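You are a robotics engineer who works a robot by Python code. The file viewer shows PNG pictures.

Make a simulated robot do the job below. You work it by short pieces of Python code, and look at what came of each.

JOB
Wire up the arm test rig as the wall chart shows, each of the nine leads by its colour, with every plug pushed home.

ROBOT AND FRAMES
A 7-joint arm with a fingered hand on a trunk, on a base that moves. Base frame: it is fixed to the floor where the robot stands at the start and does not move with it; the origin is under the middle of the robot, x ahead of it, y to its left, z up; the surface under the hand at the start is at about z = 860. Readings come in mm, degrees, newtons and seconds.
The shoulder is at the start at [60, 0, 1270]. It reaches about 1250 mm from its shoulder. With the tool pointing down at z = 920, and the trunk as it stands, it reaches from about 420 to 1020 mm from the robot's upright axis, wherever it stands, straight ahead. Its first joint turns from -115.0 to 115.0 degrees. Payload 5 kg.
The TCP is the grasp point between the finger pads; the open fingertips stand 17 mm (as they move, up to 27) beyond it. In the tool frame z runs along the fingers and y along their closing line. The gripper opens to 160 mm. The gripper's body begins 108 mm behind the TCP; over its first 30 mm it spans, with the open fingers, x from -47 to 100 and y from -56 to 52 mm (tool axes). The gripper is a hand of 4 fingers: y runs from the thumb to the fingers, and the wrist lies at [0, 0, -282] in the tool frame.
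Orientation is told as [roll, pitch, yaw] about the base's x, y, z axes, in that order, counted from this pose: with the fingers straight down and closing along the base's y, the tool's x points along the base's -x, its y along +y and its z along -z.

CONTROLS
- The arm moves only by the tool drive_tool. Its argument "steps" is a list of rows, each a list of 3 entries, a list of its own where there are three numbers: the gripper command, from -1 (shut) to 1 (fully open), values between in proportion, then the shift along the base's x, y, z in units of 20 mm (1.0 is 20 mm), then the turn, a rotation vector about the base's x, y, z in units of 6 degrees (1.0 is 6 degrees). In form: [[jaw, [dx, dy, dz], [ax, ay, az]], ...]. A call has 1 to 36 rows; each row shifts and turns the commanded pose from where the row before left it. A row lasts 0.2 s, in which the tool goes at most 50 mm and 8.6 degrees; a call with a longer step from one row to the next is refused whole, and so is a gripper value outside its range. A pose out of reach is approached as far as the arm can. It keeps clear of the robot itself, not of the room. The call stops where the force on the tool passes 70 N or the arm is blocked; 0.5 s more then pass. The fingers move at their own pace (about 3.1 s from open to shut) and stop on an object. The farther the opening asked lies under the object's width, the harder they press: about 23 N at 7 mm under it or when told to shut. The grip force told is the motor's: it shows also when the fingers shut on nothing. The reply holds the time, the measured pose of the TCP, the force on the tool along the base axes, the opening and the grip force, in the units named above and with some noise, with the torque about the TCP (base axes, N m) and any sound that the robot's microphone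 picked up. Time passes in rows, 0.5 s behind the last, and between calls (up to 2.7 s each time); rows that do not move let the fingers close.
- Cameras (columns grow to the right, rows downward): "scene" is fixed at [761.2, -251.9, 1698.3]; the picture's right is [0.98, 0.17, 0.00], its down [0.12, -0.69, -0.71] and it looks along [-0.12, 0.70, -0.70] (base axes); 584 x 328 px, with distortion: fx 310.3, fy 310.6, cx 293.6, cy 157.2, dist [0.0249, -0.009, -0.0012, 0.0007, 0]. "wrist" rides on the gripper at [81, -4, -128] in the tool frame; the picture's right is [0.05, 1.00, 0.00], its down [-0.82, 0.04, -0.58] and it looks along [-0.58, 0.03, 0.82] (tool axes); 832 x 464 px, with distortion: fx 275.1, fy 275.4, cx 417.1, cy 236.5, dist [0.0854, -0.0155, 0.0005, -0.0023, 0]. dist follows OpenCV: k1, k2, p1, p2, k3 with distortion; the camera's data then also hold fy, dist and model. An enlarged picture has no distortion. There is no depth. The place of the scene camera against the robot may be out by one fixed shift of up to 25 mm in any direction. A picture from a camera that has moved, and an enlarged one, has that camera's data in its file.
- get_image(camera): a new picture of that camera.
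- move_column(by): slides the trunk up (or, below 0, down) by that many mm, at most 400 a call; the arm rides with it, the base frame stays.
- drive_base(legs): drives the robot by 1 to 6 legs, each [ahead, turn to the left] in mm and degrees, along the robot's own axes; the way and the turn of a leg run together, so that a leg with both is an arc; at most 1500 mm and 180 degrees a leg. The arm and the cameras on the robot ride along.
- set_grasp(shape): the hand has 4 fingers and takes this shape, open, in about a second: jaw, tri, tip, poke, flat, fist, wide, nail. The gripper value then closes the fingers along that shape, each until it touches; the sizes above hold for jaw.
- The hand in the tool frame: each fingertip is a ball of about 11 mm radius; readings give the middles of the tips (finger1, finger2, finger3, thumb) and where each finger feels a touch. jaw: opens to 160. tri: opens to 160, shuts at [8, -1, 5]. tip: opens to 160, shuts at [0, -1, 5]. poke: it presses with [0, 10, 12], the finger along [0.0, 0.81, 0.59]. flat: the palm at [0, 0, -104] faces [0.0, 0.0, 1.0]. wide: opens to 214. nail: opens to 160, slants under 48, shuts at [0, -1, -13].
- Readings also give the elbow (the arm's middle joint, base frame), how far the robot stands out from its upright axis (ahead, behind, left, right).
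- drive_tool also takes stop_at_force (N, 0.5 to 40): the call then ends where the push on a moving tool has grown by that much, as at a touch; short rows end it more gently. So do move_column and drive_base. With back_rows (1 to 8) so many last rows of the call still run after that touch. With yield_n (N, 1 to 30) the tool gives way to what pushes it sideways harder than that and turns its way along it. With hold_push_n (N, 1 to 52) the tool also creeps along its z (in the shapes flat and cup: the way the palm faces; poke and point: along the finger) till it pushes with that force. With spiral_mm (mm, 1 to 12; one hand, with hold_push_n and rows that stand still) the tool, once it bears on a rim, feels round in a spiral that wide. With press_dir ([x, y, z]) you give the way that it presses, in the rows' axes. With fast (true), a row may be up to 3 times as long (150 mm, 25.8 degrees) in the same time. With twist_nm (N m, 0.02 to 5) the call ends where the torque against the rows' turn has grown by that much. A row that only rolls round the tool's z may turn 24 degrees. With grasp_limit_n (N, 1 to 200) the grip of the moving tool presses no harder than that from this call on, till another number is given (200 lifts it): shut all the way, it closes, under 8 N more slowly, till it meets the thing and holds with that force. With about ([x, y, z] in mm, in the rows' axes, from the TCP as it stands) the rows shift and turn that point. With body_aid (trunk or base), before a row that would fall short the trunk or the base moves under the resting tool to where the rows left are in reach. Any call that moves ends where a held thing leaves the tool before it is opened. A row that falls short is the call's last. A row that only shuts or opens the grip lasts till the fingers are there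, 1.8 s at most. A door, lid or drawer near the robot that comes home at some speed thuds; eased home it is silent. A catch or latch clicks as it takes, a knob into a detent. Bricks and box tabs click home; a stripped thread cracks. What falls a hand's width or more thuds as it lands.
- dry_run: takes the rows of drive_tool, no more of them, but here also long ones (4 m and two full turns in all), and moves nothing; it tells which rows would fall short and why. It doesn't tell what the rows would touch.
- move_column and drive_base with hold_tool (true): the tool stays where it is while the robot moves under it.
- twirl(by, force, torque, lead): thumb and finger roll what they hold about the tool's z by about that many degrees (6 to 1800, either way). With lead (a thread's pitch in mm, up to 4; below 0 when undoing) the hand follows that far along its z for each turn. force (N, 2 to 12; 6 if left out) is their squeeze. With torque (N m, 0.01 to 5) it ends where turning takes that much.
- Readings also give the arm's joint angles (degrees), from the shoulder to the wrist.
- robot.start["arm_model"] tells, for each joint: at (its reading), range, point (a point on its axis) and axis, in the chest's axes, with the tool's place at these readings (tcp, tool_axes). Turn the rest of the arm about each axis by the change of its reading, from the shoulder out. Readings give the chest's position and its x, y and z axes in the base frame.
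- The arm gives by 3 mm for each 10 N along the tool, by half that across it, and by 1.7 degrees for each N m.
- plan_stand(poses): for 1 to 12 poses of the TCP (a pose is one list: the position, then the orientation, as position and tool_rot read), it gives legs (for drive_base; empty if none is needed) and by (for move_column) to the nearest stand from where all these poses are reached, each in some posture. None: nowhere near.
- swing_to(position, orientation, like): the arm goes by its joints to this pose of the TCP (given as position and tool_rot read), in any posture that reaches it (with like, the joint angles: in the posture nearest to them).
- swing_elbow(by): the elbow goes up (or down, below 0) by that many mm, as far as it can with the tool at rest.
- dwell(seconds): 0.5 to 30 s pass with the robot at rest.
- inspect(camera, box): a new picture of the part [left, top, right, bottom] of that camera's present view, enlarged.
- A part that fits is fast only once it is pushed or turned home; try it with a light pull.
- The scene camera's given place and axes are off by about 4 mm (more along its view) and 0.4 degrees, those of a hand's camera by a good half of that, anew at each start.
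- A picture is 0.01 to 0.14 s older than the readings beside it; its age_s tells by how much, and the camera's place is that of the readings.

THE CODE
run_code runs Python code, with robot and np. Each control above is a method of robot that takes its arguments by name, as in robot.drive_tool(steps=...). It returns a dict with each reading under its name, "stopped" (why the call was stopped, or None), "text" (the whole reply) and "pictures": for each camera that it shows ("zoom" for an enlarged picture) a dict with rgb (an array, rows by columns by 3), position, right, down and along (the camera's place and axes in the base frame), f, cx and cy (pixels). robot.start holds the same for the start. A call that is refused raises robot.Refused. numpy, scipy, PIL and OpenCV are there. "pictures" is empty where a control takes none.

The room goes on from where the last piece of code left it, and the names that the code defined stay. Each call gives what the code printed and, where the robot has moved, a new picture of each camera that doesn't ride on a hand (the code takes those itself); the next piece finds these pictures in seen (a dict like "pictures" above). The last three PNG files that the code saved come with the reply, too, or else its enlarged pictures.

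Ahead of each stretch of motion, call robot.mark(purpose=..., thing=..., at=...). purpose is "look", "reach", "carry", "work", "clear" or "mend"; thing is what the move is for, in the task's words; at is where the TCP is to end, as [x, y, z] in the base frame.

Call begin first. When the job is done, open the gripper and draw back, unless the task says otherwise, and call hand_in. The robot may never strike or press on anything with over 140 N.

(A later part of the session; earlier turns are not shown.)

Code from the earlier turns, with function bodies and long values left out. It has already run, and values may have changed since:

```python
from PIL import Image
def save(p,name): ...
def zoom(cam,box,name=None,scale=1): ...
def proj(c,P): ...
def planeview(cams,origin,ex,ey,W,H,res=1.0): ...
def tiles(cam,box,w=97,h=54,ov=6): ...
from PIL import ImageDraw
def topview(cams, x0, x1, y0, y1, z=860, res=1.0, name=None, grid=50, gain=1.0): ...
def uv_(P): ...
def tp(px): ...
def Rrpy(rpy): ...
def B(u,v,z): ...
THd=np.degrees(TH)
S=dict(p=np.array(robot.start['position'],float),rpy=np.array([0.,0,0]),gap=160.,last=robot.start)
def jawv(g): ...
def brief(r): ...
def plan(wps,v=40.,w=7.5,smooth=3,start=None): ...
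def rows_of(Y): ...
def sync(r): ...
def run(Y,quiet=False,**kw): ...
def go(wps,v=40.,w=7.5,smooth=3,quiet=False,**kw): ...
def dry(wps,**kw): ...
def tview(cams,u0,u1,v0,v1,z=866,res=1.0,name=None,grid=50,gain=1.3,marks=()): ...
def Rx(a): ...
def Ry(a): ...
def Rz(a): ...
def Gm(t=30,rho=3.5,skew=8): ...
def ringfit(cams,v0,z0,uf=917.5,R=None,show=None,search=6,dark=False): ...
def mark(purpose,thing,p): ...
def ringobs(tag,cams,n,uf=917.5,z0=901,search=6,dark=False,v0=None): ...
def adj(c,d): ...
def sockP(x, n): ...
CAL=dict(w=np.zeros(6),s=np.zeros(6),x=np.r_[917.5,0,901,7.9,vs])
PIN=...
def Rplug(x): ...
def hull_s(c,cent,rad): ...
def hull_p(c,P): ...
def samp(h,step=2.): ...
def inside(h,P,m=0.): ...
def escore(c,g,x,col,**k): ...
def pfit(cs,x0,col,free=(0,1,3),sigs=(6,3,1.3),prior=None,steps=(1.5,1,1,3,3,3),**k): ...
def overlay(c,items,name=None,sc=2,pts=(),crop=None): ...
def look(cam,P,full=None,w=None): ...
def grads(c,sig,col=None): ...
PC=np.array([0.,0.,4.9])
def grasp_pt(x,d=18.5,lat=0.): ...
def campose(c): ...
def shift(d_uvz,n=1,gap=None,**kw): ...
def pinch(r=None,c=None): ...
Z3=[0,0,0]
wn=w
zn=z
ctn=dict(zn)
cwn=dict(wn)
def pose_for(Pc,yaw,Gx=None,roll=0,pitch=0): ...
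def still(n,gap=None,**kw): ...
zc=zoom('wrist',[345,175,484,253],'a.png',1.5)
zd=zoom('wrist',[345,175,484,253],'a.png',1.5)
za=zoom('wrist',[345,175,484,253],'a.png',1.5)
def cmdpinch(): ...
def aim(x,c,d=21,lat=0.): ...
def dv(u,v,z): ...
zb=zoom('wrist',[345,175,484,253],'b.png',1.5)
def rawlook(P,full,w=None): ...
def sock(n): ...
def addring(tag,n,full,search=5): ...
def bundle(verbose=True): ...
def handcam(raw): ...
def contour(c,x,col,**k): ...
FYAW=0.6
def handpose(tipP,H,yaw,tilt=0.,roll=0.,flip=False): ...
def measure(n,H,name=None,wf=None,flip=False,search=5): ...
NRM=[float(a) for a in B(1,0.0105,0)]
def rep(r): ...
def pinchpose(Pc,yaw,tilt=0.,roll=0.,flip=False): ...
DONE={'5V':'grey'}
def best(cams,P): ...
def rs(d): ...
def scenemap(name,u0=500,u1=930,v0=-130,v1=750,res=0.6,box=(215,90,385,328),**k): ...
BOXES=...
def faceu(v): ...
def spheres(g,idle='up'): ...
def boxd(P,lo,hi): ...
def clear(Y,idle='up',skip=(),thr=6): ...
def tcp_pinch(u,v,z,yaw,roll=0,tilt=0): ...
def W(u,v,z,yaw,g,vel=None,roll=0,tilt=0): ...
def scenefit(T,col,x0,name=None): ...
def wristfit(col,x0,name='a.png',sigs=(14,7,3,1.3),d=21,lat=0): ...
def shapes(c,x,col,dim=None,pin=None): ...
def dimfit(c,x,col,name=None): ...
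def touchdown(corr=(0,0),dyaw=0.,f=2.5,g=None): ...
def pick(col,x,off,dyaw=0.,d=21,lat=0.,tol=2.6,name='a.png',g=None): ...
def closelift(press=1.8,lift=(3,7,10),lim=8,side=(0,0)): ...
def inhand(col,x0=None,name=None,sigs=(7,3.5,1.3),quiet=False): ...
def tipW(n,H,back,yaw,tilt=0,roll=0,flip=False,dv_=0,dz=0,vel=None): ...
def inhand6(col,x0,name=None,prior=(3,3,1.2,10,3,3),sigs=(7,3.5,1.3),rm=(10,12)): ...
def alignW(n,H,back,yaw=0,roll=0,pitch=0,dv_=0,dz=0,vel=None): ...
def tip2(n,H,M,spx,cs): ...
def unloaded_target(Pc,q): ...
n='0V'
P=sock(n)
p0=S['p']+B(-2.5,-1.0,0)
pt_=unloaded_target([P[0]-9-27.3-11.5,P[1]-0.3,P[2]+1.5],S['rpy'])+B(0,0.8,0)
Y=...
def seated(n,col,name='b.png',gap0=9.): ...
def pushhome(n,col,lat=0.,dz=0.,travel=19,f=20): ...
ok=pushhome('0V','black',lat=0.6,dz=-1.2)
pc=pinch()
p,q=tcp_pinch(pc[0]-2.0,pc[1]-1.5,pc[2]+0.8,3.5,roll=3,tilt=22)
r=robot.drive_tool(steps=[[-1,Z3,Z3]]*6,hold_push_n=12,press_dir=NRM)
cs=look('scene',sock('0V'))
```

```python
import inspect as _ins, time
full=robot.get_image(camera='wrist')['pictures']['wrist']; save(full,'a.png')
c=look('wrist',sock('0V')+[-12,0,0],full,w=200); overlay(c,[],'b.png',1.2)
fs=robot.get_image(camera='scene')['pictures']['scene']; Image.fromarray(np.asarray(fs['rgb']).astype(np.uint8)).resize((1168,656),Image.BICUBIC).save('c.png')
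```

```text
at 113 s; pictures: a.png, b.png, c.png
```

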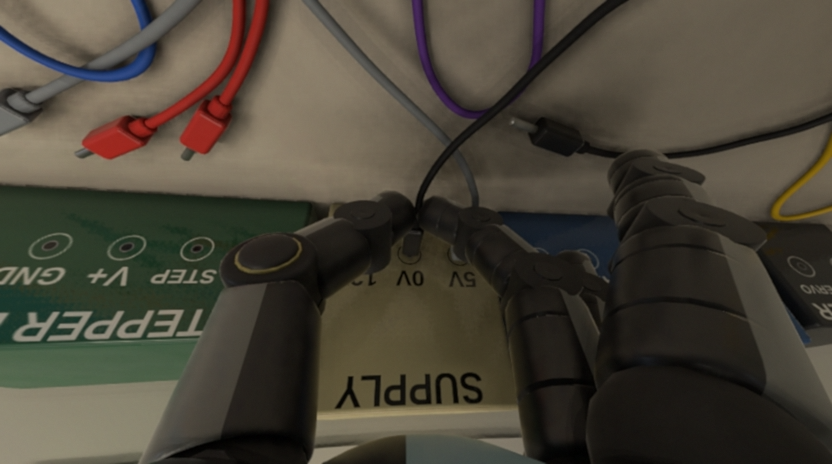

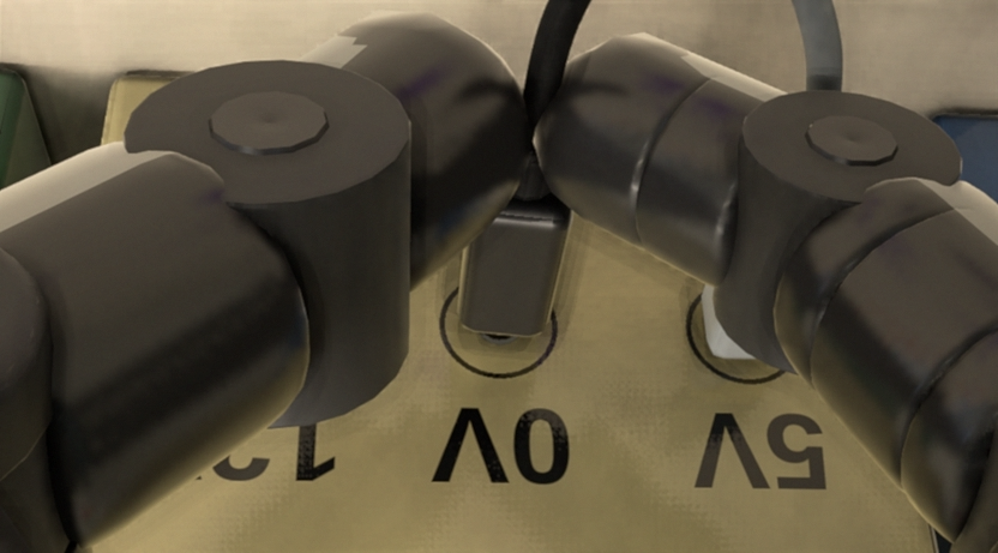

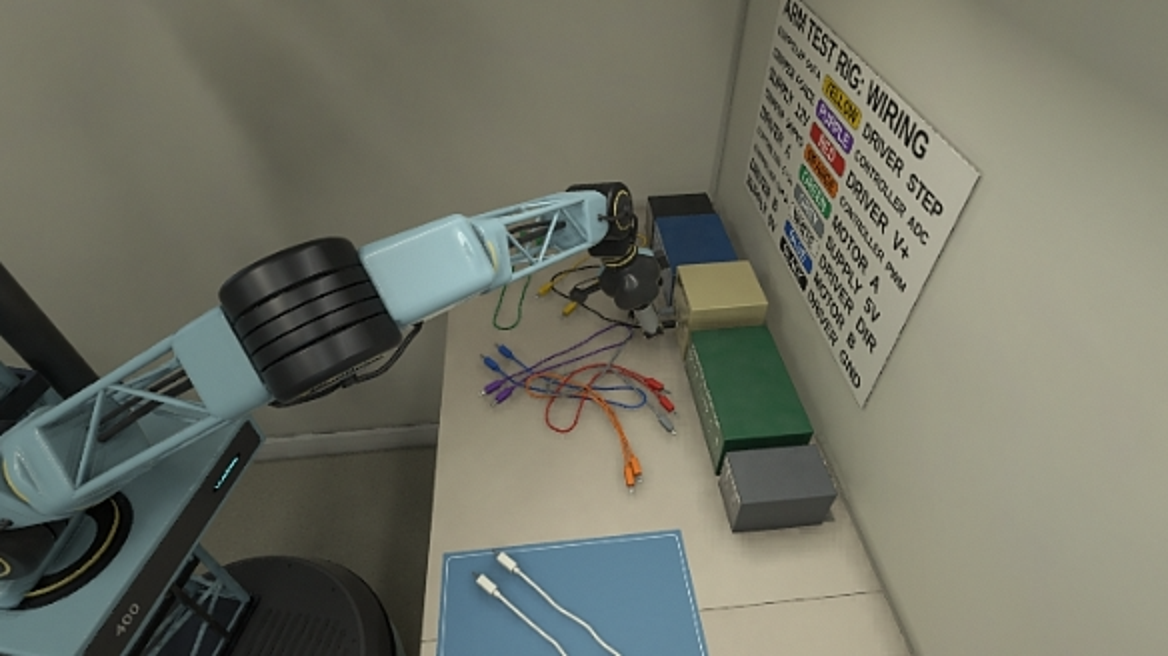

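```python
mark('work','black plug into SUPPLY 0V',S['p']+B(6,-1,0))
rows=[[-1,dv(0,-0.6,0),[0,0,0.75/6]]]*2+[[-1,Z3,Z3]]*5
r=robot.drive_tool(steps=rows,hold_push_n=22,press_dir=NRM,grasp_limit_n=16); rep(r)
print('pinch to face',sock('0V')-pinch())
full=robot.get_image(camera='wrist')['pictures']['wrist']
c=look('wrist',sock('0V')+[-12,0,0],full,w=200); overlay(c,[],'b.png',1.2)
```

```text
stopped: None | uvz [878.2 328.9 907.4] | time=114.7 position=[760.3, 549.0, 907.4] tool_rot=[3.4, -22.1, 19.2] contact_force=[-18.8, -5.2, 0.3] wrist_torque=[-0.04, 0.09, -0.03] finger_gap=0.0 grip_force=16.1 fingertips=[[29.7, 100.3, 3.7], [-0.2, 9.8, 7.8], [-29.6, 94.2, 5.0], [0.6, -13.3, 5.4]] joint angles=[-8.2, 55.8, 55.9, 79.6, -65.1, 53.3, -32.3]
   > mean force: [-13.93, -4.21, 1.27]
   > touch: [-, [-8.3, 6.5, 8.7], -, [-6.6, -6.6, 8.2]]
   > joints allow a turn about the tool's z of: [210.0, -140.0]
   > heard: snap
   force uvz [-14.5  -0.4   1.3] now [-19.5  -0.1   0.3]
pinch to face [34.29824773 -1.72946745 -2.63546969]
at 115 s; pictures: scene, b.png
```

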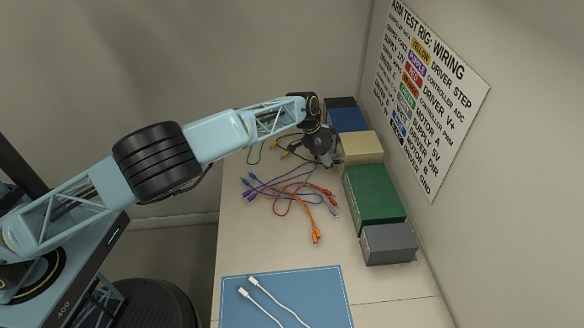

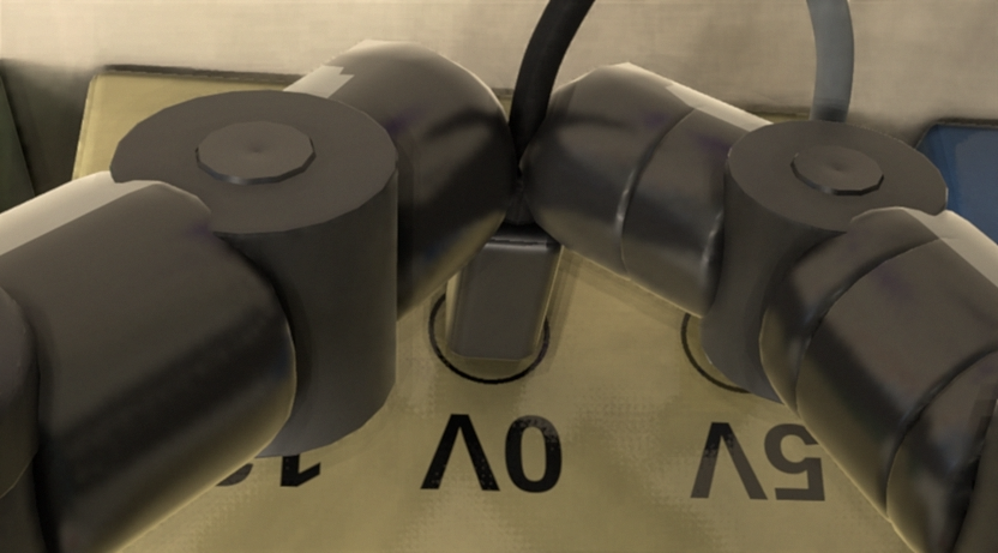

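```python
DONE['0V']='black'
T=scenemap('a.png',res=0.7)
T2=tview(T,620,930,20,460,866,0.4,'b.png')
```

```text
at 115 s; pictures: a.png, b.png
```

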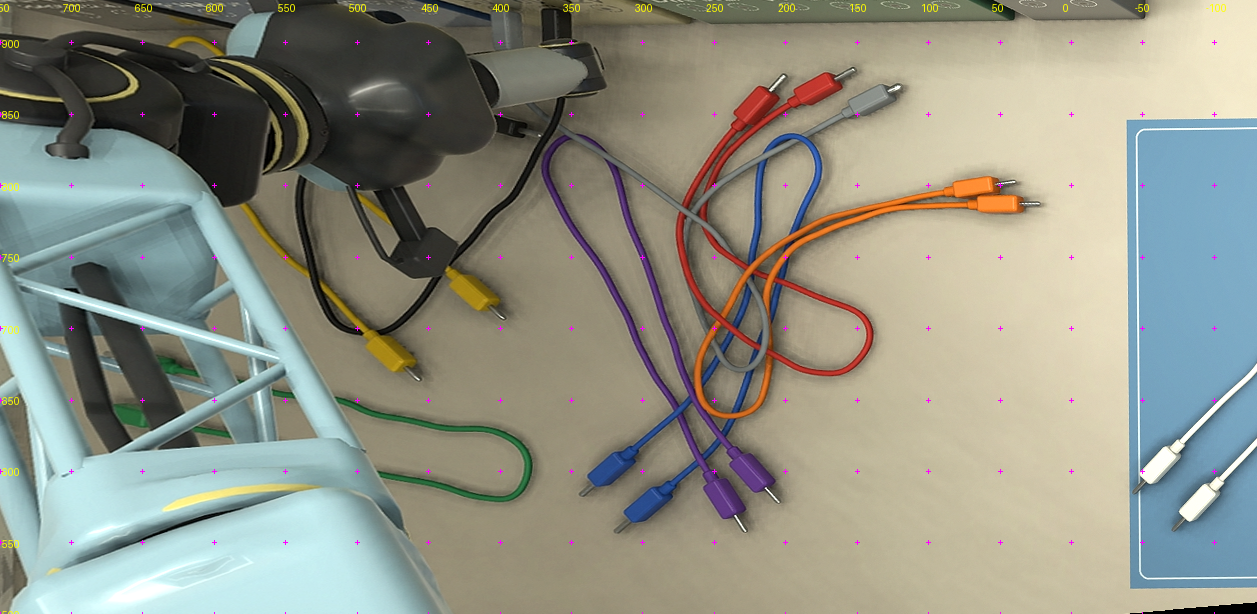

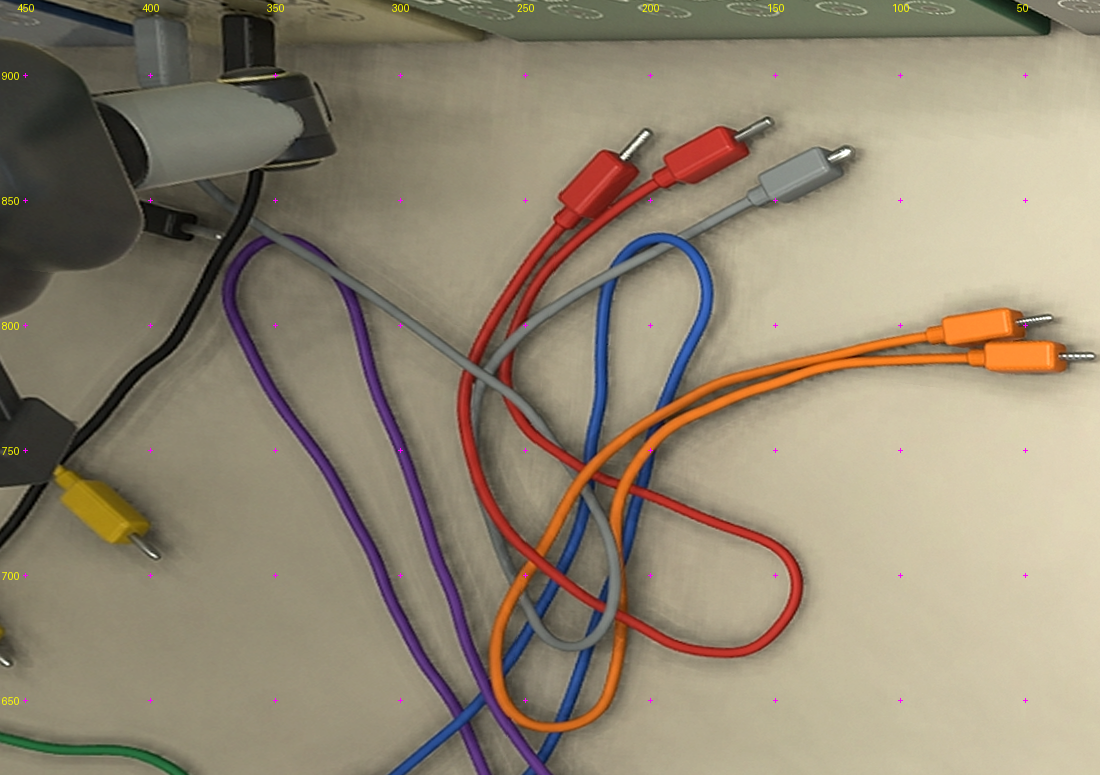

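```python
for k in ['wn','zn','ctn','cwn','za','zb','zc','zd','ca','cb','ct','w1','w3']:
    o=globals()[k]
    if isinstance(o,dict) and 'rgb' in o: print(k,np.asarray(o['rgb']).shape,uv_(o['position']).round(0),round(o['f']))
    else: print(k,type(o))
def sheet(ps,name,w=600):
    ims=[Image.fromarray(np.clip(np.asarray(p['rgb'],float)*1.4,0,255).astype(np.uint8)) for p in ps]
    ims=[i.resize((w,int(w*i.height/i.width))) for i in ims]; h=max(i.height for i in ims)
    I=Image.new('RGB',(2*w,h*((len(ims)+1)//2)))
    for j,i in enumerate(ims): I.paste(i,((j%2)*w,(j//2)*h))
    I.save(name)
sheet([wn,zn,ctn,cwn],'a.png',700)
sheet([za,zb,zc,zd],'b.png',700)
```

```text
wn (464, 832, 3) [717.  45. 986.] 275
zn (461, 832, 3) [717.  45. 986.] 676
ctn (461, 832, 3) [  77.  -25. -128.] 676
cwn (464, 832, 3) [  77.  -25. -128.] 275
za (461, 832, 3) [755.  52. 997.] 1632
zb (461, 832, 3) [ 774.   62. 1026.] 1632
zc (461, 832, 3) [ 776.   62. 1028.] 1632
zd (461, 832, 3) [ 776.   62. 1028.] 1632
ca (461, 832, 3) [719.  75. 977.] 1667
cb (461, 832, 3) [ 634.  200. 1142.] 1642
ct (461, 832, 3) [  77.  -25. -128.] 985
w1 (464, 832, 3) [ 631.  201. 1143.] 275
w3 (464, 832, 3) [716.  75. 978.] 275
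at 115 s; pictures: a.png, b.png
```

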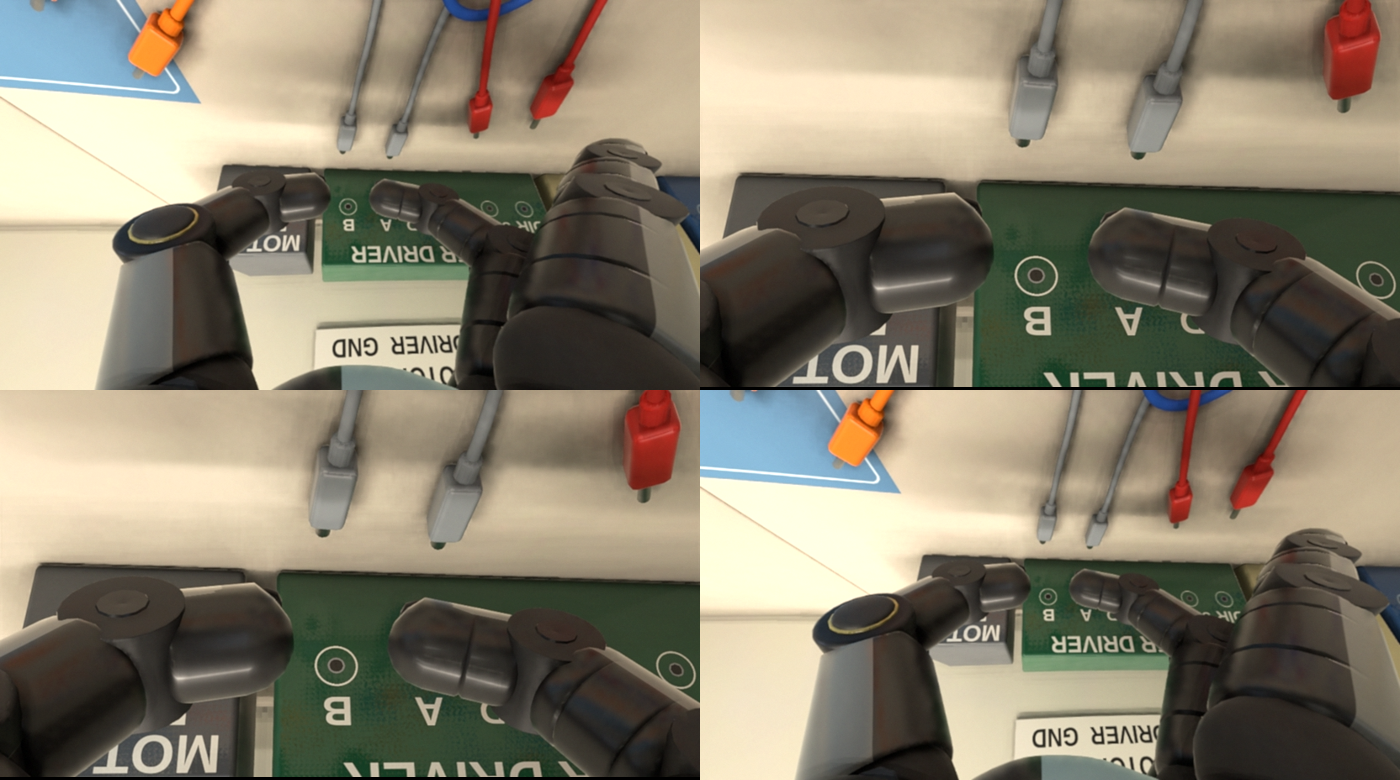

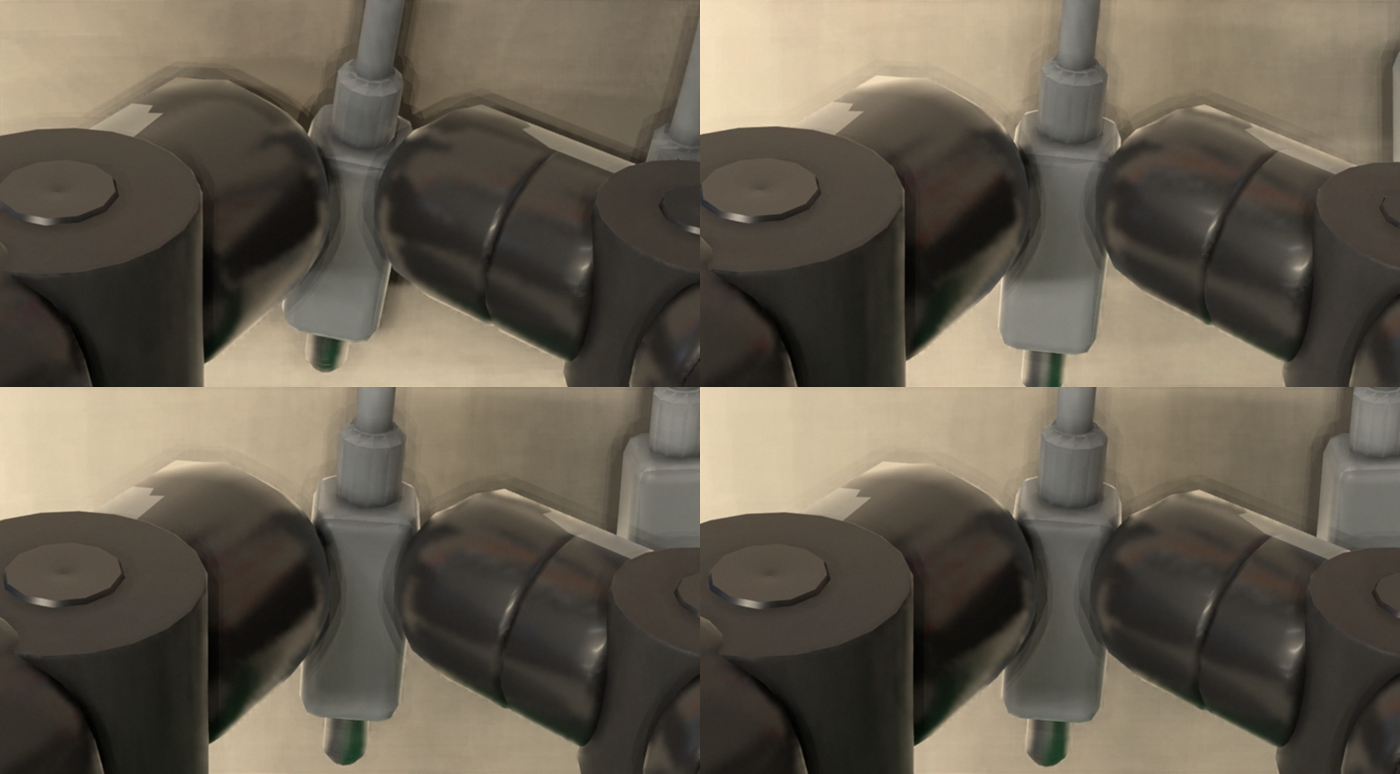

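```python
z=zoom('wrist',[740,215,831,330],'c.png')
I=Image.open('c.png'); I=I.rotate(180); I=Image.fromarray(np.clip(np.asarray(I,float)*2.2,0,255).astype(np.uint8)); I.save('c.png')
XP1=scenefit(T,'purple',[589,213,-141]); XP2=scenefit(T,'purple',[569,237,-152])
XB2=scenefit(T,'blue',[593,334,135]); XB1=scenefit(T,'blue',[568,307,135])
I=tview(T,540,700,170,370,866,0.2,None,grid=20,gain=1.3); D=ImageDraw.Draw(I)
def drawplug(D,x,u1,v1,res,col=(0,255,255)):
    R=Rz(x[3]); P=[np.asarray(x[:3])+R@np.array([a,b,0]) for a,b in((0,6),(0,-6),(-27.3,-6),(-27.3,6),(0,6))]
    D.line([((v1-p[1])/res,(u1-p[0])/res) for p in P],fill=col)
for x in (XP1,XP2,XB1,XB2): drawplug(D,x,700,370,0.2)
I.save('a.png')
for a,b in((XP1,XP2),(XP2,XP1)):
    R=Rz(b[3]); P=np.array([b[:3]+R@np.array([s,t,0]) for s,t in((0,6),(0,-6),(-27.3,-6),(-27.3,6))])
    print(((P-a[:3])@Rz(a[3]))[:,:2].round(1).tolist())
```

```text
scene fit purple [ 588.9  214.7 -139.4] 0.63
scene fit purple [ 569.7  236.1 -148.8] 0.63
scene fit blue [593.2 332.2 131.2] 0.65
scene fit blue [568.3 306.7 130.9] 0.66
[[1.7, -22.8], [-0.3, -34.7], [-27.2, -30.2], [-25.2, -18.4]]
[[-6.4, 34.2], [-4.5, 22.3], [-31.4, 17.8], [-33.4, 29.7]]
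at 115 s; pictures: c.png, a.png
```

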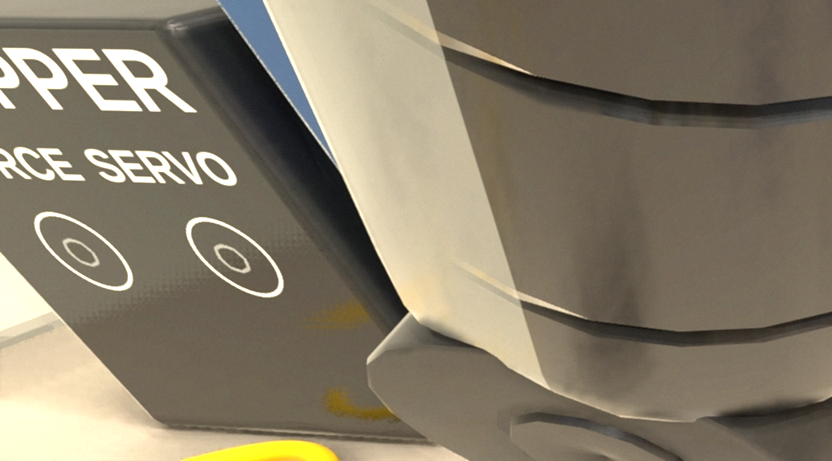

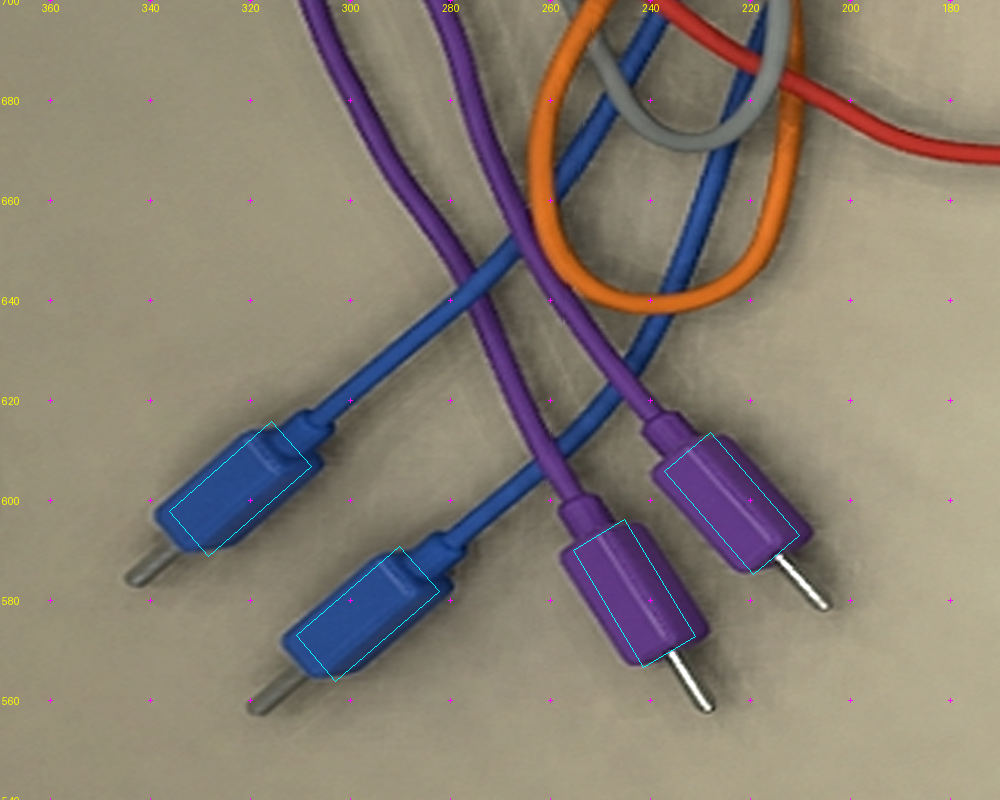

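```python
full=robot.get_image(camera='wrist')['pictures']['wrist']
for n in ('G2','G1','STEP','V+','GND'):
    try:
        f=addring('g',n,full,search=14 if n[0]=='G' and n!='GND' else 5); o=uv_(f['cc']['position']); Q=f['P']
        print('   sock',sock(n).round(1),'by height',(o+(Q-o)*(900.23-o[2])/(Q[2]-o[2])).round(1),'by ring',(o+(Q-o)*7.69/f['R']).round(1))
        if n=='G2': f['im'].save('a.png')
    except Exception as e: print(n,e)
Hn=dict(tip=np.array([21+14,0,-13.2]))
for n,ro in (('G1',50),('G1',55),('G2',50),('PWM',50),('OUTA',50),('STEP',54),('V+',50),('MB',50)):
    for ti in (0,6):
        p,q=handpose(sock(n)+[14,0,0],Hn,0,ti,ro); print(n,ro,ti,end=' '); clear(np.array([np.r_[p,q,14]]),'both',thr=14)
```

```text
g G2 [911.25 612.65 900.48] R 7.722 score 94.5
   sock [911.2 620.5 900.2] by height [911.7 613.5 900.2] by ring [910.6 611.4 900.8]
g G1 [910.89 646.12 900.38] R 7.464 score 30.6
   sock [910.9 654.5 900.2] by height [911.1 646.7 900.2] by ring [915.4 656.4 897.7]
g STEP [915.66 202.72 900.31] R 7.629 score 97.8
   sock [915.7 202.  900.2] by height [915.8 202.6 900.2] by ring [916.9 201.9 899.6]
g V+ [916.02 168.73 900.27] R 7.613 score 91.6
   sock [916.  168.  900.2] by height [916.1 168.7 900.2] by ring [917.6 167.3 899.4]
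g GND [916.38 134.92 900.26] R 7.639 score 80.7
   sock [916.4 134.  900.2] by height [916.4 134.9 900.2] by ring [917.4 133.8 899.7]
G1 50 0 clear: {'controller': (-7.1, 'thenar', 0), 'gripper': (6.3, 'thumb', 0)} of 1
G1 50 6 clear: {'controller': (4.4, 'thenar', 0), 'gripper': (9.8, 'thumb', 0), 'bench': (12.8, 'thumb', 0)} of 1
G1 55 0 clear: {'controller': (-12.0, 'thenar', 0), 'gripper': (6.3, 'thumb', 0), 'bench': (8.0, 'thumb', 0)} of 1
G1 55 6 clear: {'controller': (2.6, 'thenar', 0), 'gripper': (9.8, 'thumb', 0), 'bench': (5.7, 'thumb', 0)} of 1
G2 50 0 clear: {'controller': (-7.1, 'thenar', 0), 'gripper': (8.3, 'thumb', 0)} of 1
G2 50 6 clear: {'controller': (4.4, 'thenar', 0), 'gripper': (9.8, 'thumb', 0), 'bench': (12.8, 'thumb', 0)} of 1
PWM 50 0 clear: {'supply': (-1.7, 'wrist', 0), 'controller': (-7.1, 'thenar', 0)} of 1
PWM 50 6 clear: {'supply': (9.8, 'wrist', 0), 'controller': (4.4, 'thenar', 0), 'bench': (12.8, 'thumb', 0)} of 1
OUTA 50 0 clear: {'supply': (-12.2, 'wrist', 0), 'controller': (-7.1, 'thenar', 0)} of 1
OUTA 50 6 clear: {'supply': (-0.3, 'wrist', 0), 'controller': (4.4, 'thenar', 0), 'bench': (12.8, 'thumb', 0)} of 1
STEP 54 0 clear: {'driver': (-11.8, 'thenar', 0), 'supply': (4.5, 'idle', 0), 'bench': (9.5, 'thumb', 0)} of 1
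STEP 54 6 clear: {'driver': (2.6, 'thenar', 0), 'supply': (4.1, 'idle', 0), 'bench': (7.1, 'thumb', 0)} of 1
V+ 50 0 clear: {'motor': (1.1, 'thenar', 0), 'driver': (-7.0, 'thenar', 0)} of 1
V+ 50 6 clear: {'motor': (10.0, 'thenar', 0), 'driver': (4.2, 'thenar', 0), 'bench': (12.8, 'thumb', 0)} of 1
MB 50 0 clear: {'motor': (6.9, 'thumb', 0), 'driver': (10.1, 'idle', 0)} of 1
MB 50 6 clear: {'motor': (9.8, 'thumb', 0), 'driver': (9.8, 'idle', 0), 'bench': (12.8, 'thumb', 0)} of 1
at 115 s; pictures: a.png
```

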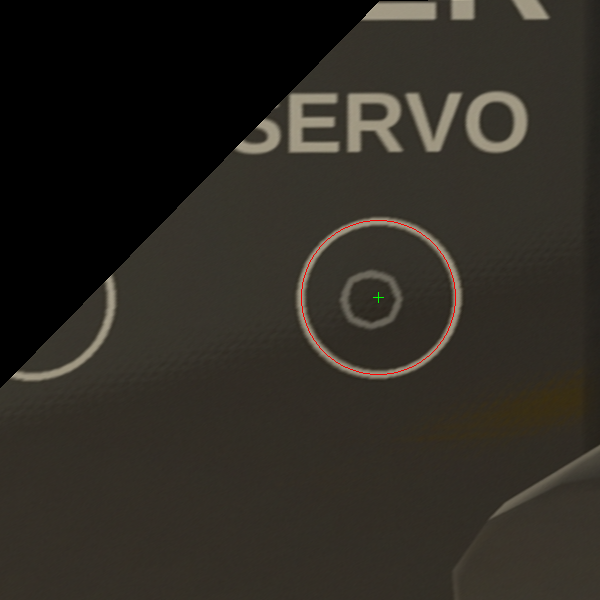

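```python
CAL['x'][4]=648.0; CAL['x'][5]=614.0; print(sock('G1'),sock('G2'))
BOXES['gripper']=(588,675,946)
S['p']=S['p']+5.5*np.array(NRM)       # the commanded pose stands ahead of the loaded one
p0=S['p'].copy(); q0=S['rpy'].copy(); c0=cmdpinch(); print(c0)
g=grasp_pt(XP1,19,1.0); yw=XP1[3]
wps=[(p0+B(-8,0,0),q0,0,8),(p0+B(-11,0,0),q0,14,8),(p0+B(-14,0,22),q0,14,20),W(835,318,950,-8,12,tilt=12),W(720,270,965,-75,6),W(g[0],g[1],925,yw,3),W(g[0],g[1],897,yw,3,20)]
Y=plan(wps,v=40,w=8.2); clear(Y[4:],'up',thr=10); dry(wps)
mark('clear','black plug in SUPPLY 0V',wps[2][0])
k=7
r=run(Y[:k+1]) if False else None
print(len(Y)); print([ (uv_(y[:3]).round(0).tolist(),round(y[6])) for y in Y[:10]])
```

```text
[910.95529152 648.         900.23253118] [911.31381382 614.         900.23253118]
[885.53553686 329.39218654 902.86800087]
clear: {} of 22
dry: every row is in reach
fingertips at the last pose, as now bent (base frame): [[624.0, 344.0, 898.0], [533.0, 369.0, 894.0], [586.0, 297.0, 896.0], [513.0, 382.0, 896.0]]
26
[([884.0, 329.0, 907.0], 0), ([881.0, 329.0, 907.0], 0), ([878.0, 329.0, 907.0], 3), ([873.0, 329.0, 912.0], 8), ([868.0, 328.0, 921.0], 13), ([857.0, 325.0, 935.0], 13), ([842.0, 320.0, 947.0], 12), ([826.0, 315.0, 954.0], 12), ([812.0, 309.0, 958.0], 11), ([798.0, 303.0, 960.0], 10)]
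at 115 s; pictures: scene
```

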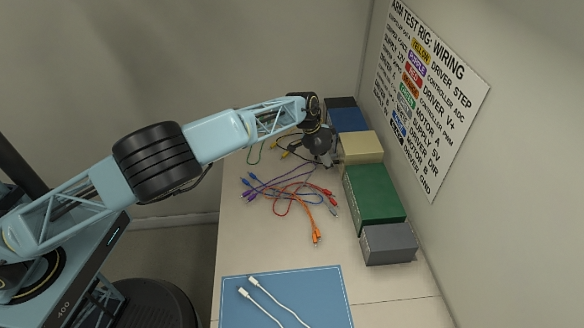

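```python
wc=[(p0+B(-8,0,0),q0,0,8),(p0+B(-10,0,0),q0,14,8),(p0+B(-12,0,8),q0,14,8),(p0+B(-25,0,40),q0,14,25)]
mark('clear','black plug in SUPPLY 0V',wc[-1][0]); r=go(wc,smooth=2)
if not r['stopped']:
    sync(r)
    c=look('wrist',sock('0V')+[-12,15,0],w=160); overlay(c,[],'b.png',1.0)
    wps=[W(815,312,958,-12,12,tilt=10),W(720,270,962,-75,6),W(g[0],g[1],925,yw,3),W(g[0],g[1],897,yw,3,20)]
    Y=plan(wps,v=40,w=8.2)
    if not clear(Y,'up',thr=8):
        mark('reach','purple plug',wps[-1][0]); r=run(Y)
        x,off,dy,c=wristfit('purple',XP1,'a.png',d=19,lat=1.0)
```

```text
stopped: None | uvz [858.9 325.2 945.4] | time=116.4 position=[742.6, 540.3, 945.4] tool_rot=[3.3, -22.6, 19.2] contact_force=[0.6, -0.3, 0.4] wrist_torque=[0.02, 0.01, 0.01] finger_gap=15.1 grip_force=0.1 fingertips=[[29.1, 123.6, -14.2], [0.6, 17.7, 5.8], [-30.1, 123.7, -15.3], [0.2, -20.1, 4.7]] joint angles=[-7.1, 51.8, 57.0, 82.1, -62.9, 54.1, -32.0]
   > joints allow a turn about the tool's z of: [210.0, -140.0]
   err [ 1.1 -3.6 -2. ] rows 6
clear: {} of 23
stopped: None | uvz [605.4 227.1 902.8] | time=121.2 position=[524.0, 378.8, 902.8] tool_rot=[0.0, 0.2, -123.9] contact_force=[0.3, 0.2, 0.0] wrist_torque=[0.02, 0.01, -0.01] finger_gap=3.8 grip_force=0.1 fingertips=[[30.1, 125.0, -14.9], [-0.2, 11.5, 5.5], [-30.6, 124.3, -14.4], [-0.4, -13.9, 3.7]] joint angles=[-9.6, 28.5, 37.2, 111.3, -23.3, 47.4, 93.3]
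   > joints allow a turn about the tool's z of: [90.0, -300.0]
   err [1.1 1.1 0.9] rows 22
wrist fit purple [ 591.7  217.4 -143.7] score 0.35 off [1.29 0.3 ] dyaw -4.5 pinch [606.3 227.5 898.4]
at 121 s; pictures: scene, b.png, a.png
```

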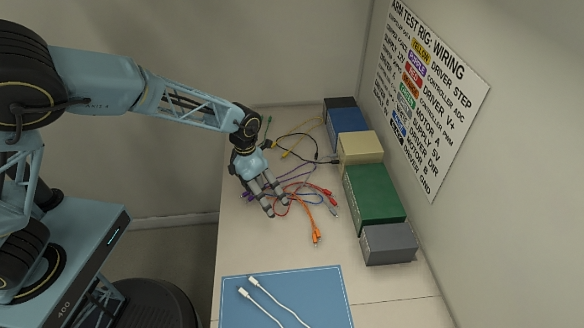

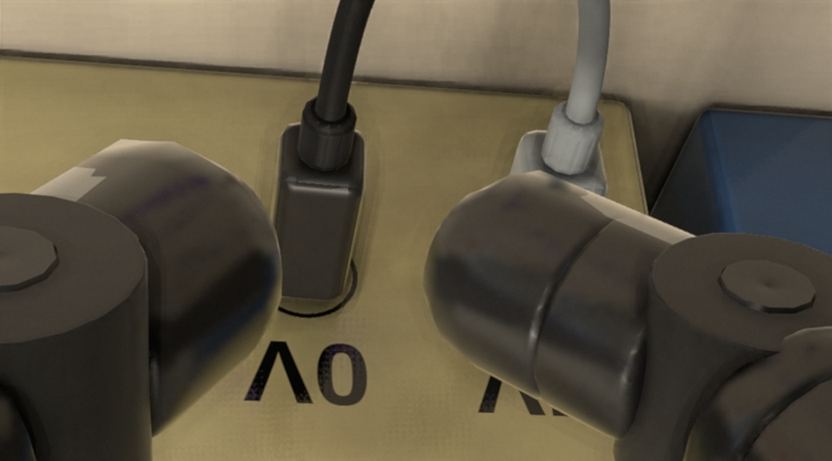

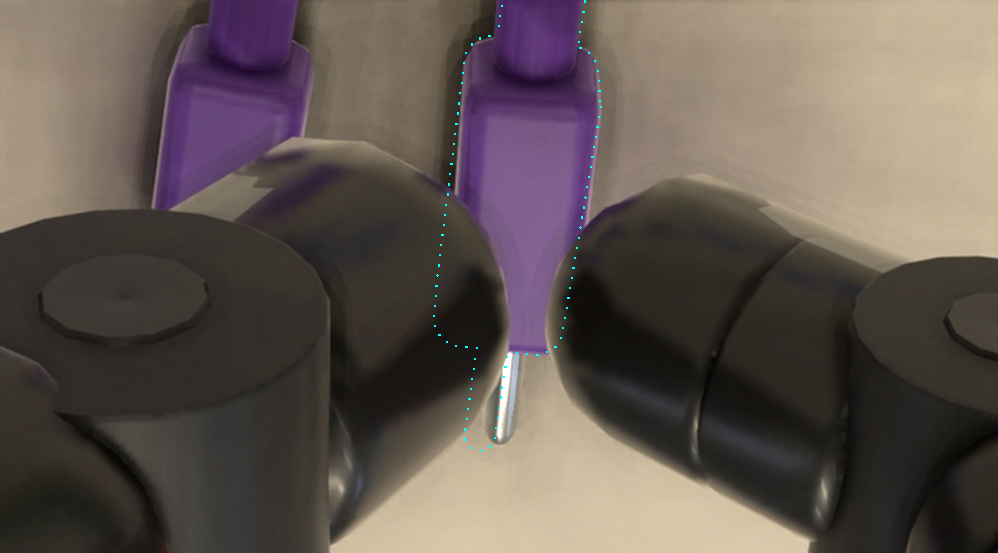

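```python
z=pinch()[2]; q=S['rpy'].copy(); pa=S['p']+B(0.9,-0.2,885.5-z); pb=pa+B(0,0,-7.5)
mark('reach','purple plug',pb)
r=run(plan([(pa,q,3,5),(pb,q,3,1.3)],smooth=1),stop_at_force=1.5); print('pinch',pinch().round(1))
c=look('wrist',np.r_[pinch()[:2],870],w=200); overlay(c,[],'a.png',1.0)
```

```text
stopped: stopped in row 9: the force on the tool changed by as much as was asked; the commanded pose now lies on the row's line, as far along as the tool got | uvz [605.4 226.8 886.8] | time=123.4 position=[524.1, 378.5, 886.8] tool_rot=[0.0, 0.3, -123.9] contact_force=[0.8, 0.1, 0.7] wrist_torque=[0.0, 0.03, 0.01] finger_gap=3.8 grip_force=0.0 fingertips=[[30.1, 125.0, -14.9], [-0.2, 11.5, 5.5], [-30.6, 124.3, -14.4], [-0.1, -15.2, 4.2]] joint angles=[-10.5, 29.7, 36.1, 111.8, -24.3, 45.8, 94.1]
   > touch: [-, -, -, [4.1, -20.3, 14.5]]
   > joints allow a turn about the tool's z of: [90.0, -300.0]
   > stopped in row 9: the force on the tool changed by as much as was asked; the commanded pose now lies on the row's line, as far along as the tool got
   err [0. 0. 0.] rows 9
pinch [605.4 226.8 881.9]
at 124 s; pictures: scene, a.png
```

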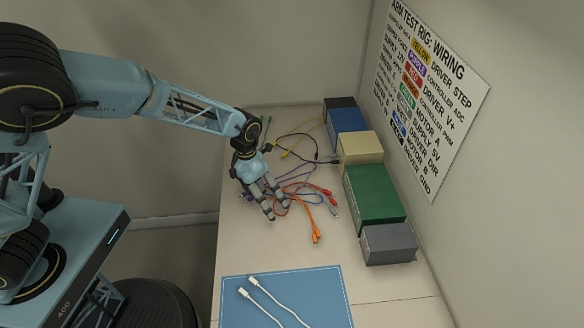

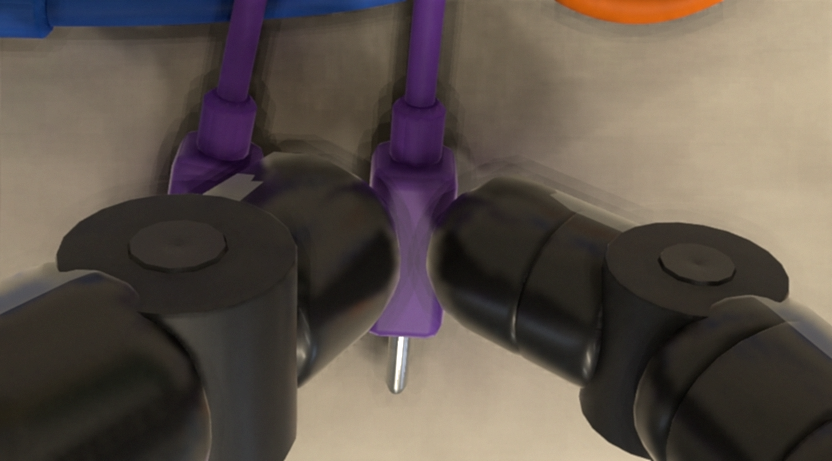

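```python
q=S['rpy'].copy(); p=S['p'].copy(); L=Rz(-139.4)@np.array([0,1,0.]); F=Rz(-139.4)@np.array([1,0,0.])
p1=p+B(*(L*3))+[0,0,-1.3]; p2=p+B(*(L*22+F*0))+[0,0,-1.3]; q2=q+[0,0,10]
mark('work','purple plug, slide it clear of the other one',p2)
Y=plan([(p1,q,3,2.5),(p2,q2,3,5)],smooth=1)
Y=np.vstack([Y,np.r_[p2+[0,0,0.5],q2,11],np.r_[p2+[0,0,0],q2,18],np.r_[p2+[0,0,-1.5],q2,18],np.r_[p2+[0,0,-3],q2,18]])
r=run(Y)
x0=np.r_[pinch()[:2]+(Rz(-129)@np.array([19,0,0]))[:2],866.2,-129,0,0]
x,off,dy,c=wristfit('purple',x0,'a.png',d=21)
```

```text
stopped: None | uvz [619.2 210.7 883. ] | time=126.2 position=[541.7, 366.6, 883.0] tool_rot=[0.1, 0.3, -114.1] contact_force=[0.7, -0.3, -0.9] wrist_torque=[-0.01, -0.02, 0.04] finger_gap=18.5 grip_force=0.1 fingertips=[[30.1, 125.0, -14.9], [0.2, 18.9, 6.4], [-30.6, 124.3, -14.4], [0.8, -21.8, 4.0]] joint angles=[-7.5, 31.0, 37.8, 111.0, -25.9, 46.3, 83.7]
   > joints allow a turn about the tool's z of: [100.0, -290.0]
   err [-0.6  0.4  0.5] rows 10
wrist fit purple [ 606.4  200.2 -123.8] score 0.39 off [-0.91  6.67] dyaw 5.6 pinch [619.  210.9 877.5]
at 126 s; pictures: scene, a.png
```

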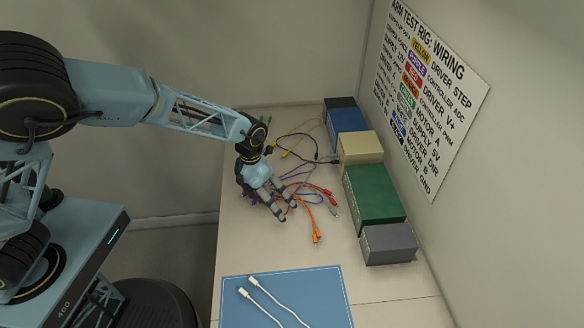

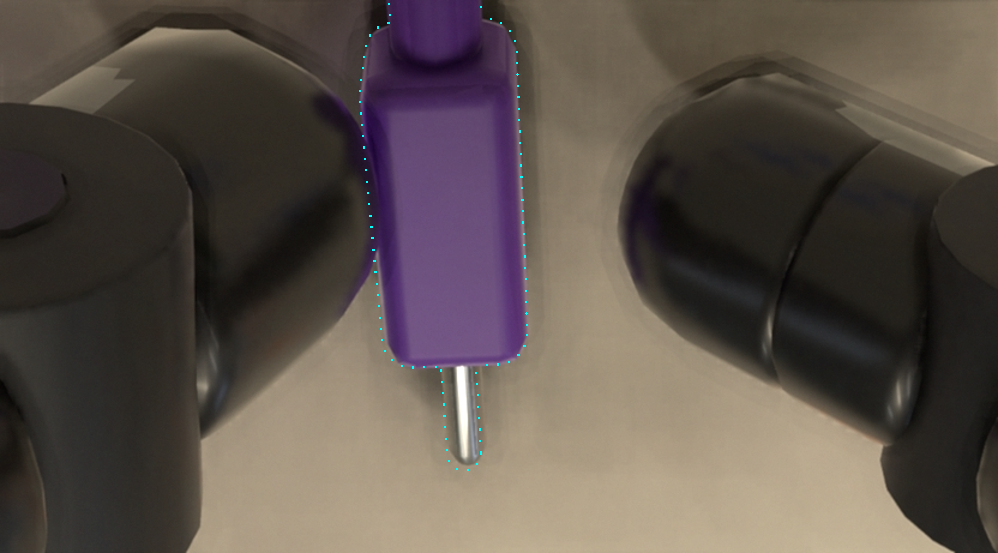

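```python
PIN['purple']=(13.4,1.35)
o=(Rz(x[3])@np.array([-5.0,-3.5,0]))[:2]
mark('reach','purple plug',S['p']+B(o[0],o[1],-3))
q=S['rpy']+[0,0,4]; pa=S['p']+B(o[0],o[1],-0.5); pb=pa+B(0,0,-5.5)
r=run(plan([(pa,q,18,3.5),(pb,q,18,2.0)],smooth=1),stop_at_force=2.5)
x,off,dy,c=wristfit('purple',x,'a.png',d=21,sigs=(7,3,1.3)); print((Rz(-x[3])[:2,:2]@off).round(1))
```

```text
stopped: stopped in row 5: the force on the tool changed by as much as was asked; the commanded pose now lies on the row's line, as far along as the tool got | uvz [618.3 216.8 877.8] | time=127.8 position=[539.2, 372.3, 877.8] tool_rot=[0.0, 0.2, -109.7] contact_force=[1.0, -0.1, 0.8] wrist_torque=[-0.03, 0.04, -0.02] finger_gap=18.9 grip_force=0.0 fingertips=[[30.1, 125.0, -14.9], [0.2, 18.9, 6.4], [-30.6, 124.3, -14.4], [0.8, -21.8, 4.0]] joint angles=[-7.7, 31.8, 38.4, 110.7, -26.9, 46.3, 80.7]
   > touch: [-, -, -, [-4.4, -24.9, 19.9]]
   > joints allow a turn about the tool's z of: [100.0, -280.0]
   > stopped in row 5: the force on the tool changed by as much as was asked; the commanded pose now lies on the row's line, as far along as the tool got
   err [0. 0. 0.] rows 5
wrist fit purple [ 605.5  201.1 -124.4] score 0.47 off [-2.18  1.  ] dyaw 0.7 pinch [619.6 217.4 873.8]
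[ 0.4 -2.4]
at 128 s; pictures: scene, a.png
```

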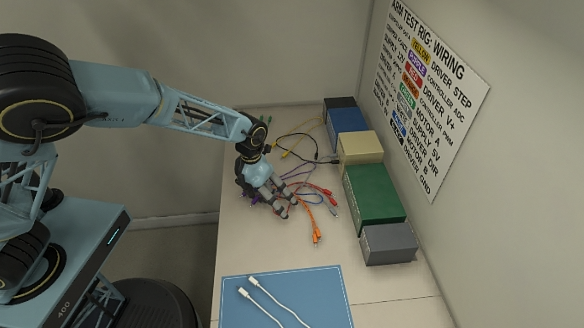

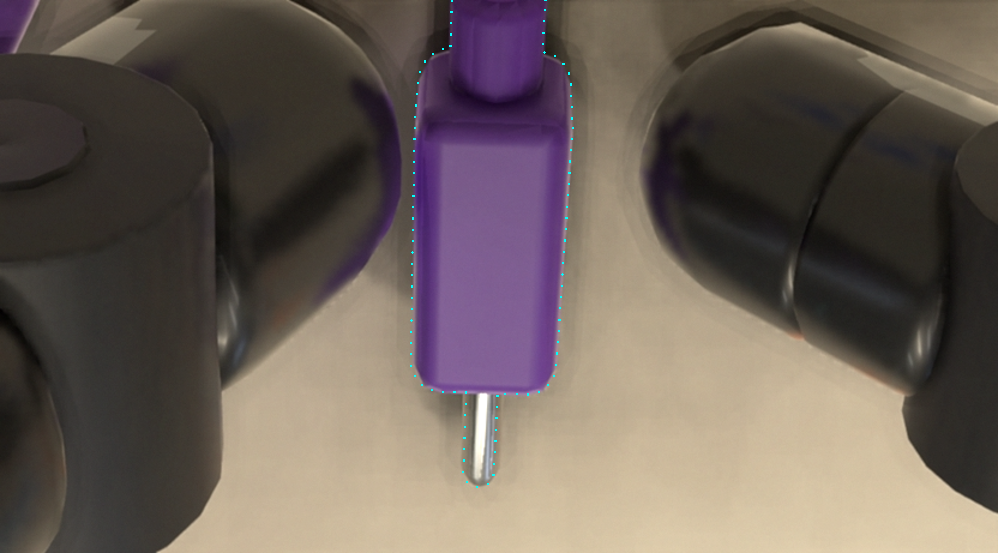

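```python
def Hnom(col,d=21): return dict(tip=np.array([d+PIN[col][0],0,-12.7]),col=col,x=np.array([d,0,-12.7,0,0,0.]))
def tW(n,H,back,yaw,tilt=0,roll=0,dv_=0,dz=0,vel=None):
    p,q=handpose(sock(n)+[-back,dv_,dz],H,yaw,tilt,roll); q[2]-=360*np.round((q[2]-THd-yaw)/360)
    return (p,q,0) if vel is None else (p,q,0,vel)
H=Hnom('purple')
def carry_G1():
    c0=cmdpinch()
    return [W(c0[0]+12,c0[1]+10,925,-118,0,25),W(690,330,948,-85,0),W(775,500,948,-38,0,roll=20),tW('G1',H,45,-3,2,45,-8,22),tW('G1',H,11,0,2,45,vel=14)]
st=(S['p']+[0,0,18],S['rpy'],0.)
Y=plan(carry_G1(),v=36,w=7.5,start=st); clear(Y[3:],'both',thr=14); print(len(Y))
print(robot.dry_run(steps=[[-1,[0,0,0.9],Z3]]+rows_of(Y))['text'])
```

```text
clear: {} of 22
25
every row is in reach
fingertips at the last pose, as now bent (base frame): [[616.0, 912.0, 1008.0], [662.0, 862.0, 919.0], [675.0, 927.0, 1009.0], [670.0, 832.0, 891.0]]
at 128 s; pictures: scene
```

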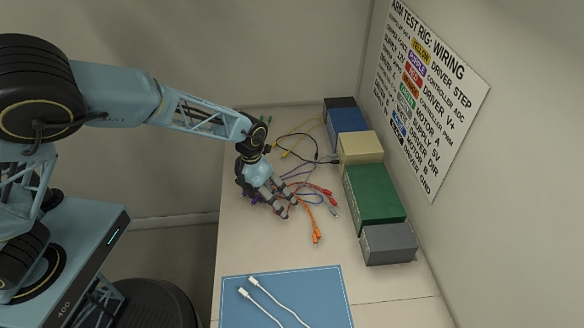

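```python
mark('carry','purple plug to GRIPPER FORCE',tW('G1',H,11,0,2,45)[0])
r=closelift(press=1.5,lim=7)
if not r['stopped'] and r['finger_gap']>7:
    r=run(plan(carry_G1(),v=36,w=7.5),grasp_limit_n=7)
    if not r['stopped']:
        H=inhand('purple',name='a.png'); M=measure('G1',H,'b.png',search=7)
    full=robot.get_image(camera='wrist')['pictures']['wrist']; save(full,'c.png')
```

```text
stopped: None | uvz [620.3 217.  897.3] | time=130.3 position=[541.0, 373.0, 897.3] tool_rot=[0.1, 0.2, -109.7] contact_force=[-0.3, 0.5, -0.1] wrist_torque=[0.02, 0.02, 0.0] finger_gap=7.4 grip_force=6.9 fingertips=[[30.8, 97.7, 3.3], [0.2, 13.2, 6.5], [-29.9, 96.1, 4.2], [-0.4, -16.8, 4.9]] joint angles=[-7.1, 30.4, 39.1, 110.2, -25.5, 48.0, 79.5]
   > touch: [-, [-0.4, 5.8, 7.2], -, [-0.6, -6.4, 4.8]]
   > joints allow a turn about the tool's z of: [100.0, -280.0]
stopped: None | uvz [865.7 637.  908.7] | time=136.3 position=[666.9, 842.9, 908.7] tool_rot=[45.2, -1.5, 14.0] contact_force=[-0.1, 0.2, -0.1] wrist_torque=[0.03, 0.04, -0.02] finger_gap=7.2 grip_force=7.1 fingertips=[[30.4, 94.6, 5.1], [0.2, 13.2, 6.5], [-28.9, 95.0, 4.6], [-0.4, -16.8, 4.9]] joint angles=[-23.8, 80.9, 77.9, 44.9, -44.2, 52.8, -48.3]
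   > touch: [-, [0.3, 5.9, 7.0], -, [-0.4, -5.9, 5.6]]
   > joints allow a turn about the tool's z of: [150.0, -130.0]
   err [ 1.1 -2.3  0.3] rows 24
in hand: d 21.9 lat -0.84 yaw 1.2 pitch -1.3 z -13.2 score 0.53 tip [ 35.2  -0.1 -14. ]
m28 G1 [910.96 649.8  900.36] R 7.769 score 79.4
tip [901.57 646.56 899.  ] | by ring [8.11 2.24 2.25] by height [9.57 3.38 1.23] by plane [9.39 3.24 1.36] | axis yaw -0.1 pitch 1.5 | tcp cam [865.9 637.5 908. ] read [865.7 637.  908.7] cmd [865.2 639.5 908.4]
at 137 s; pictures: scene, a.png, b.png, c.png
```

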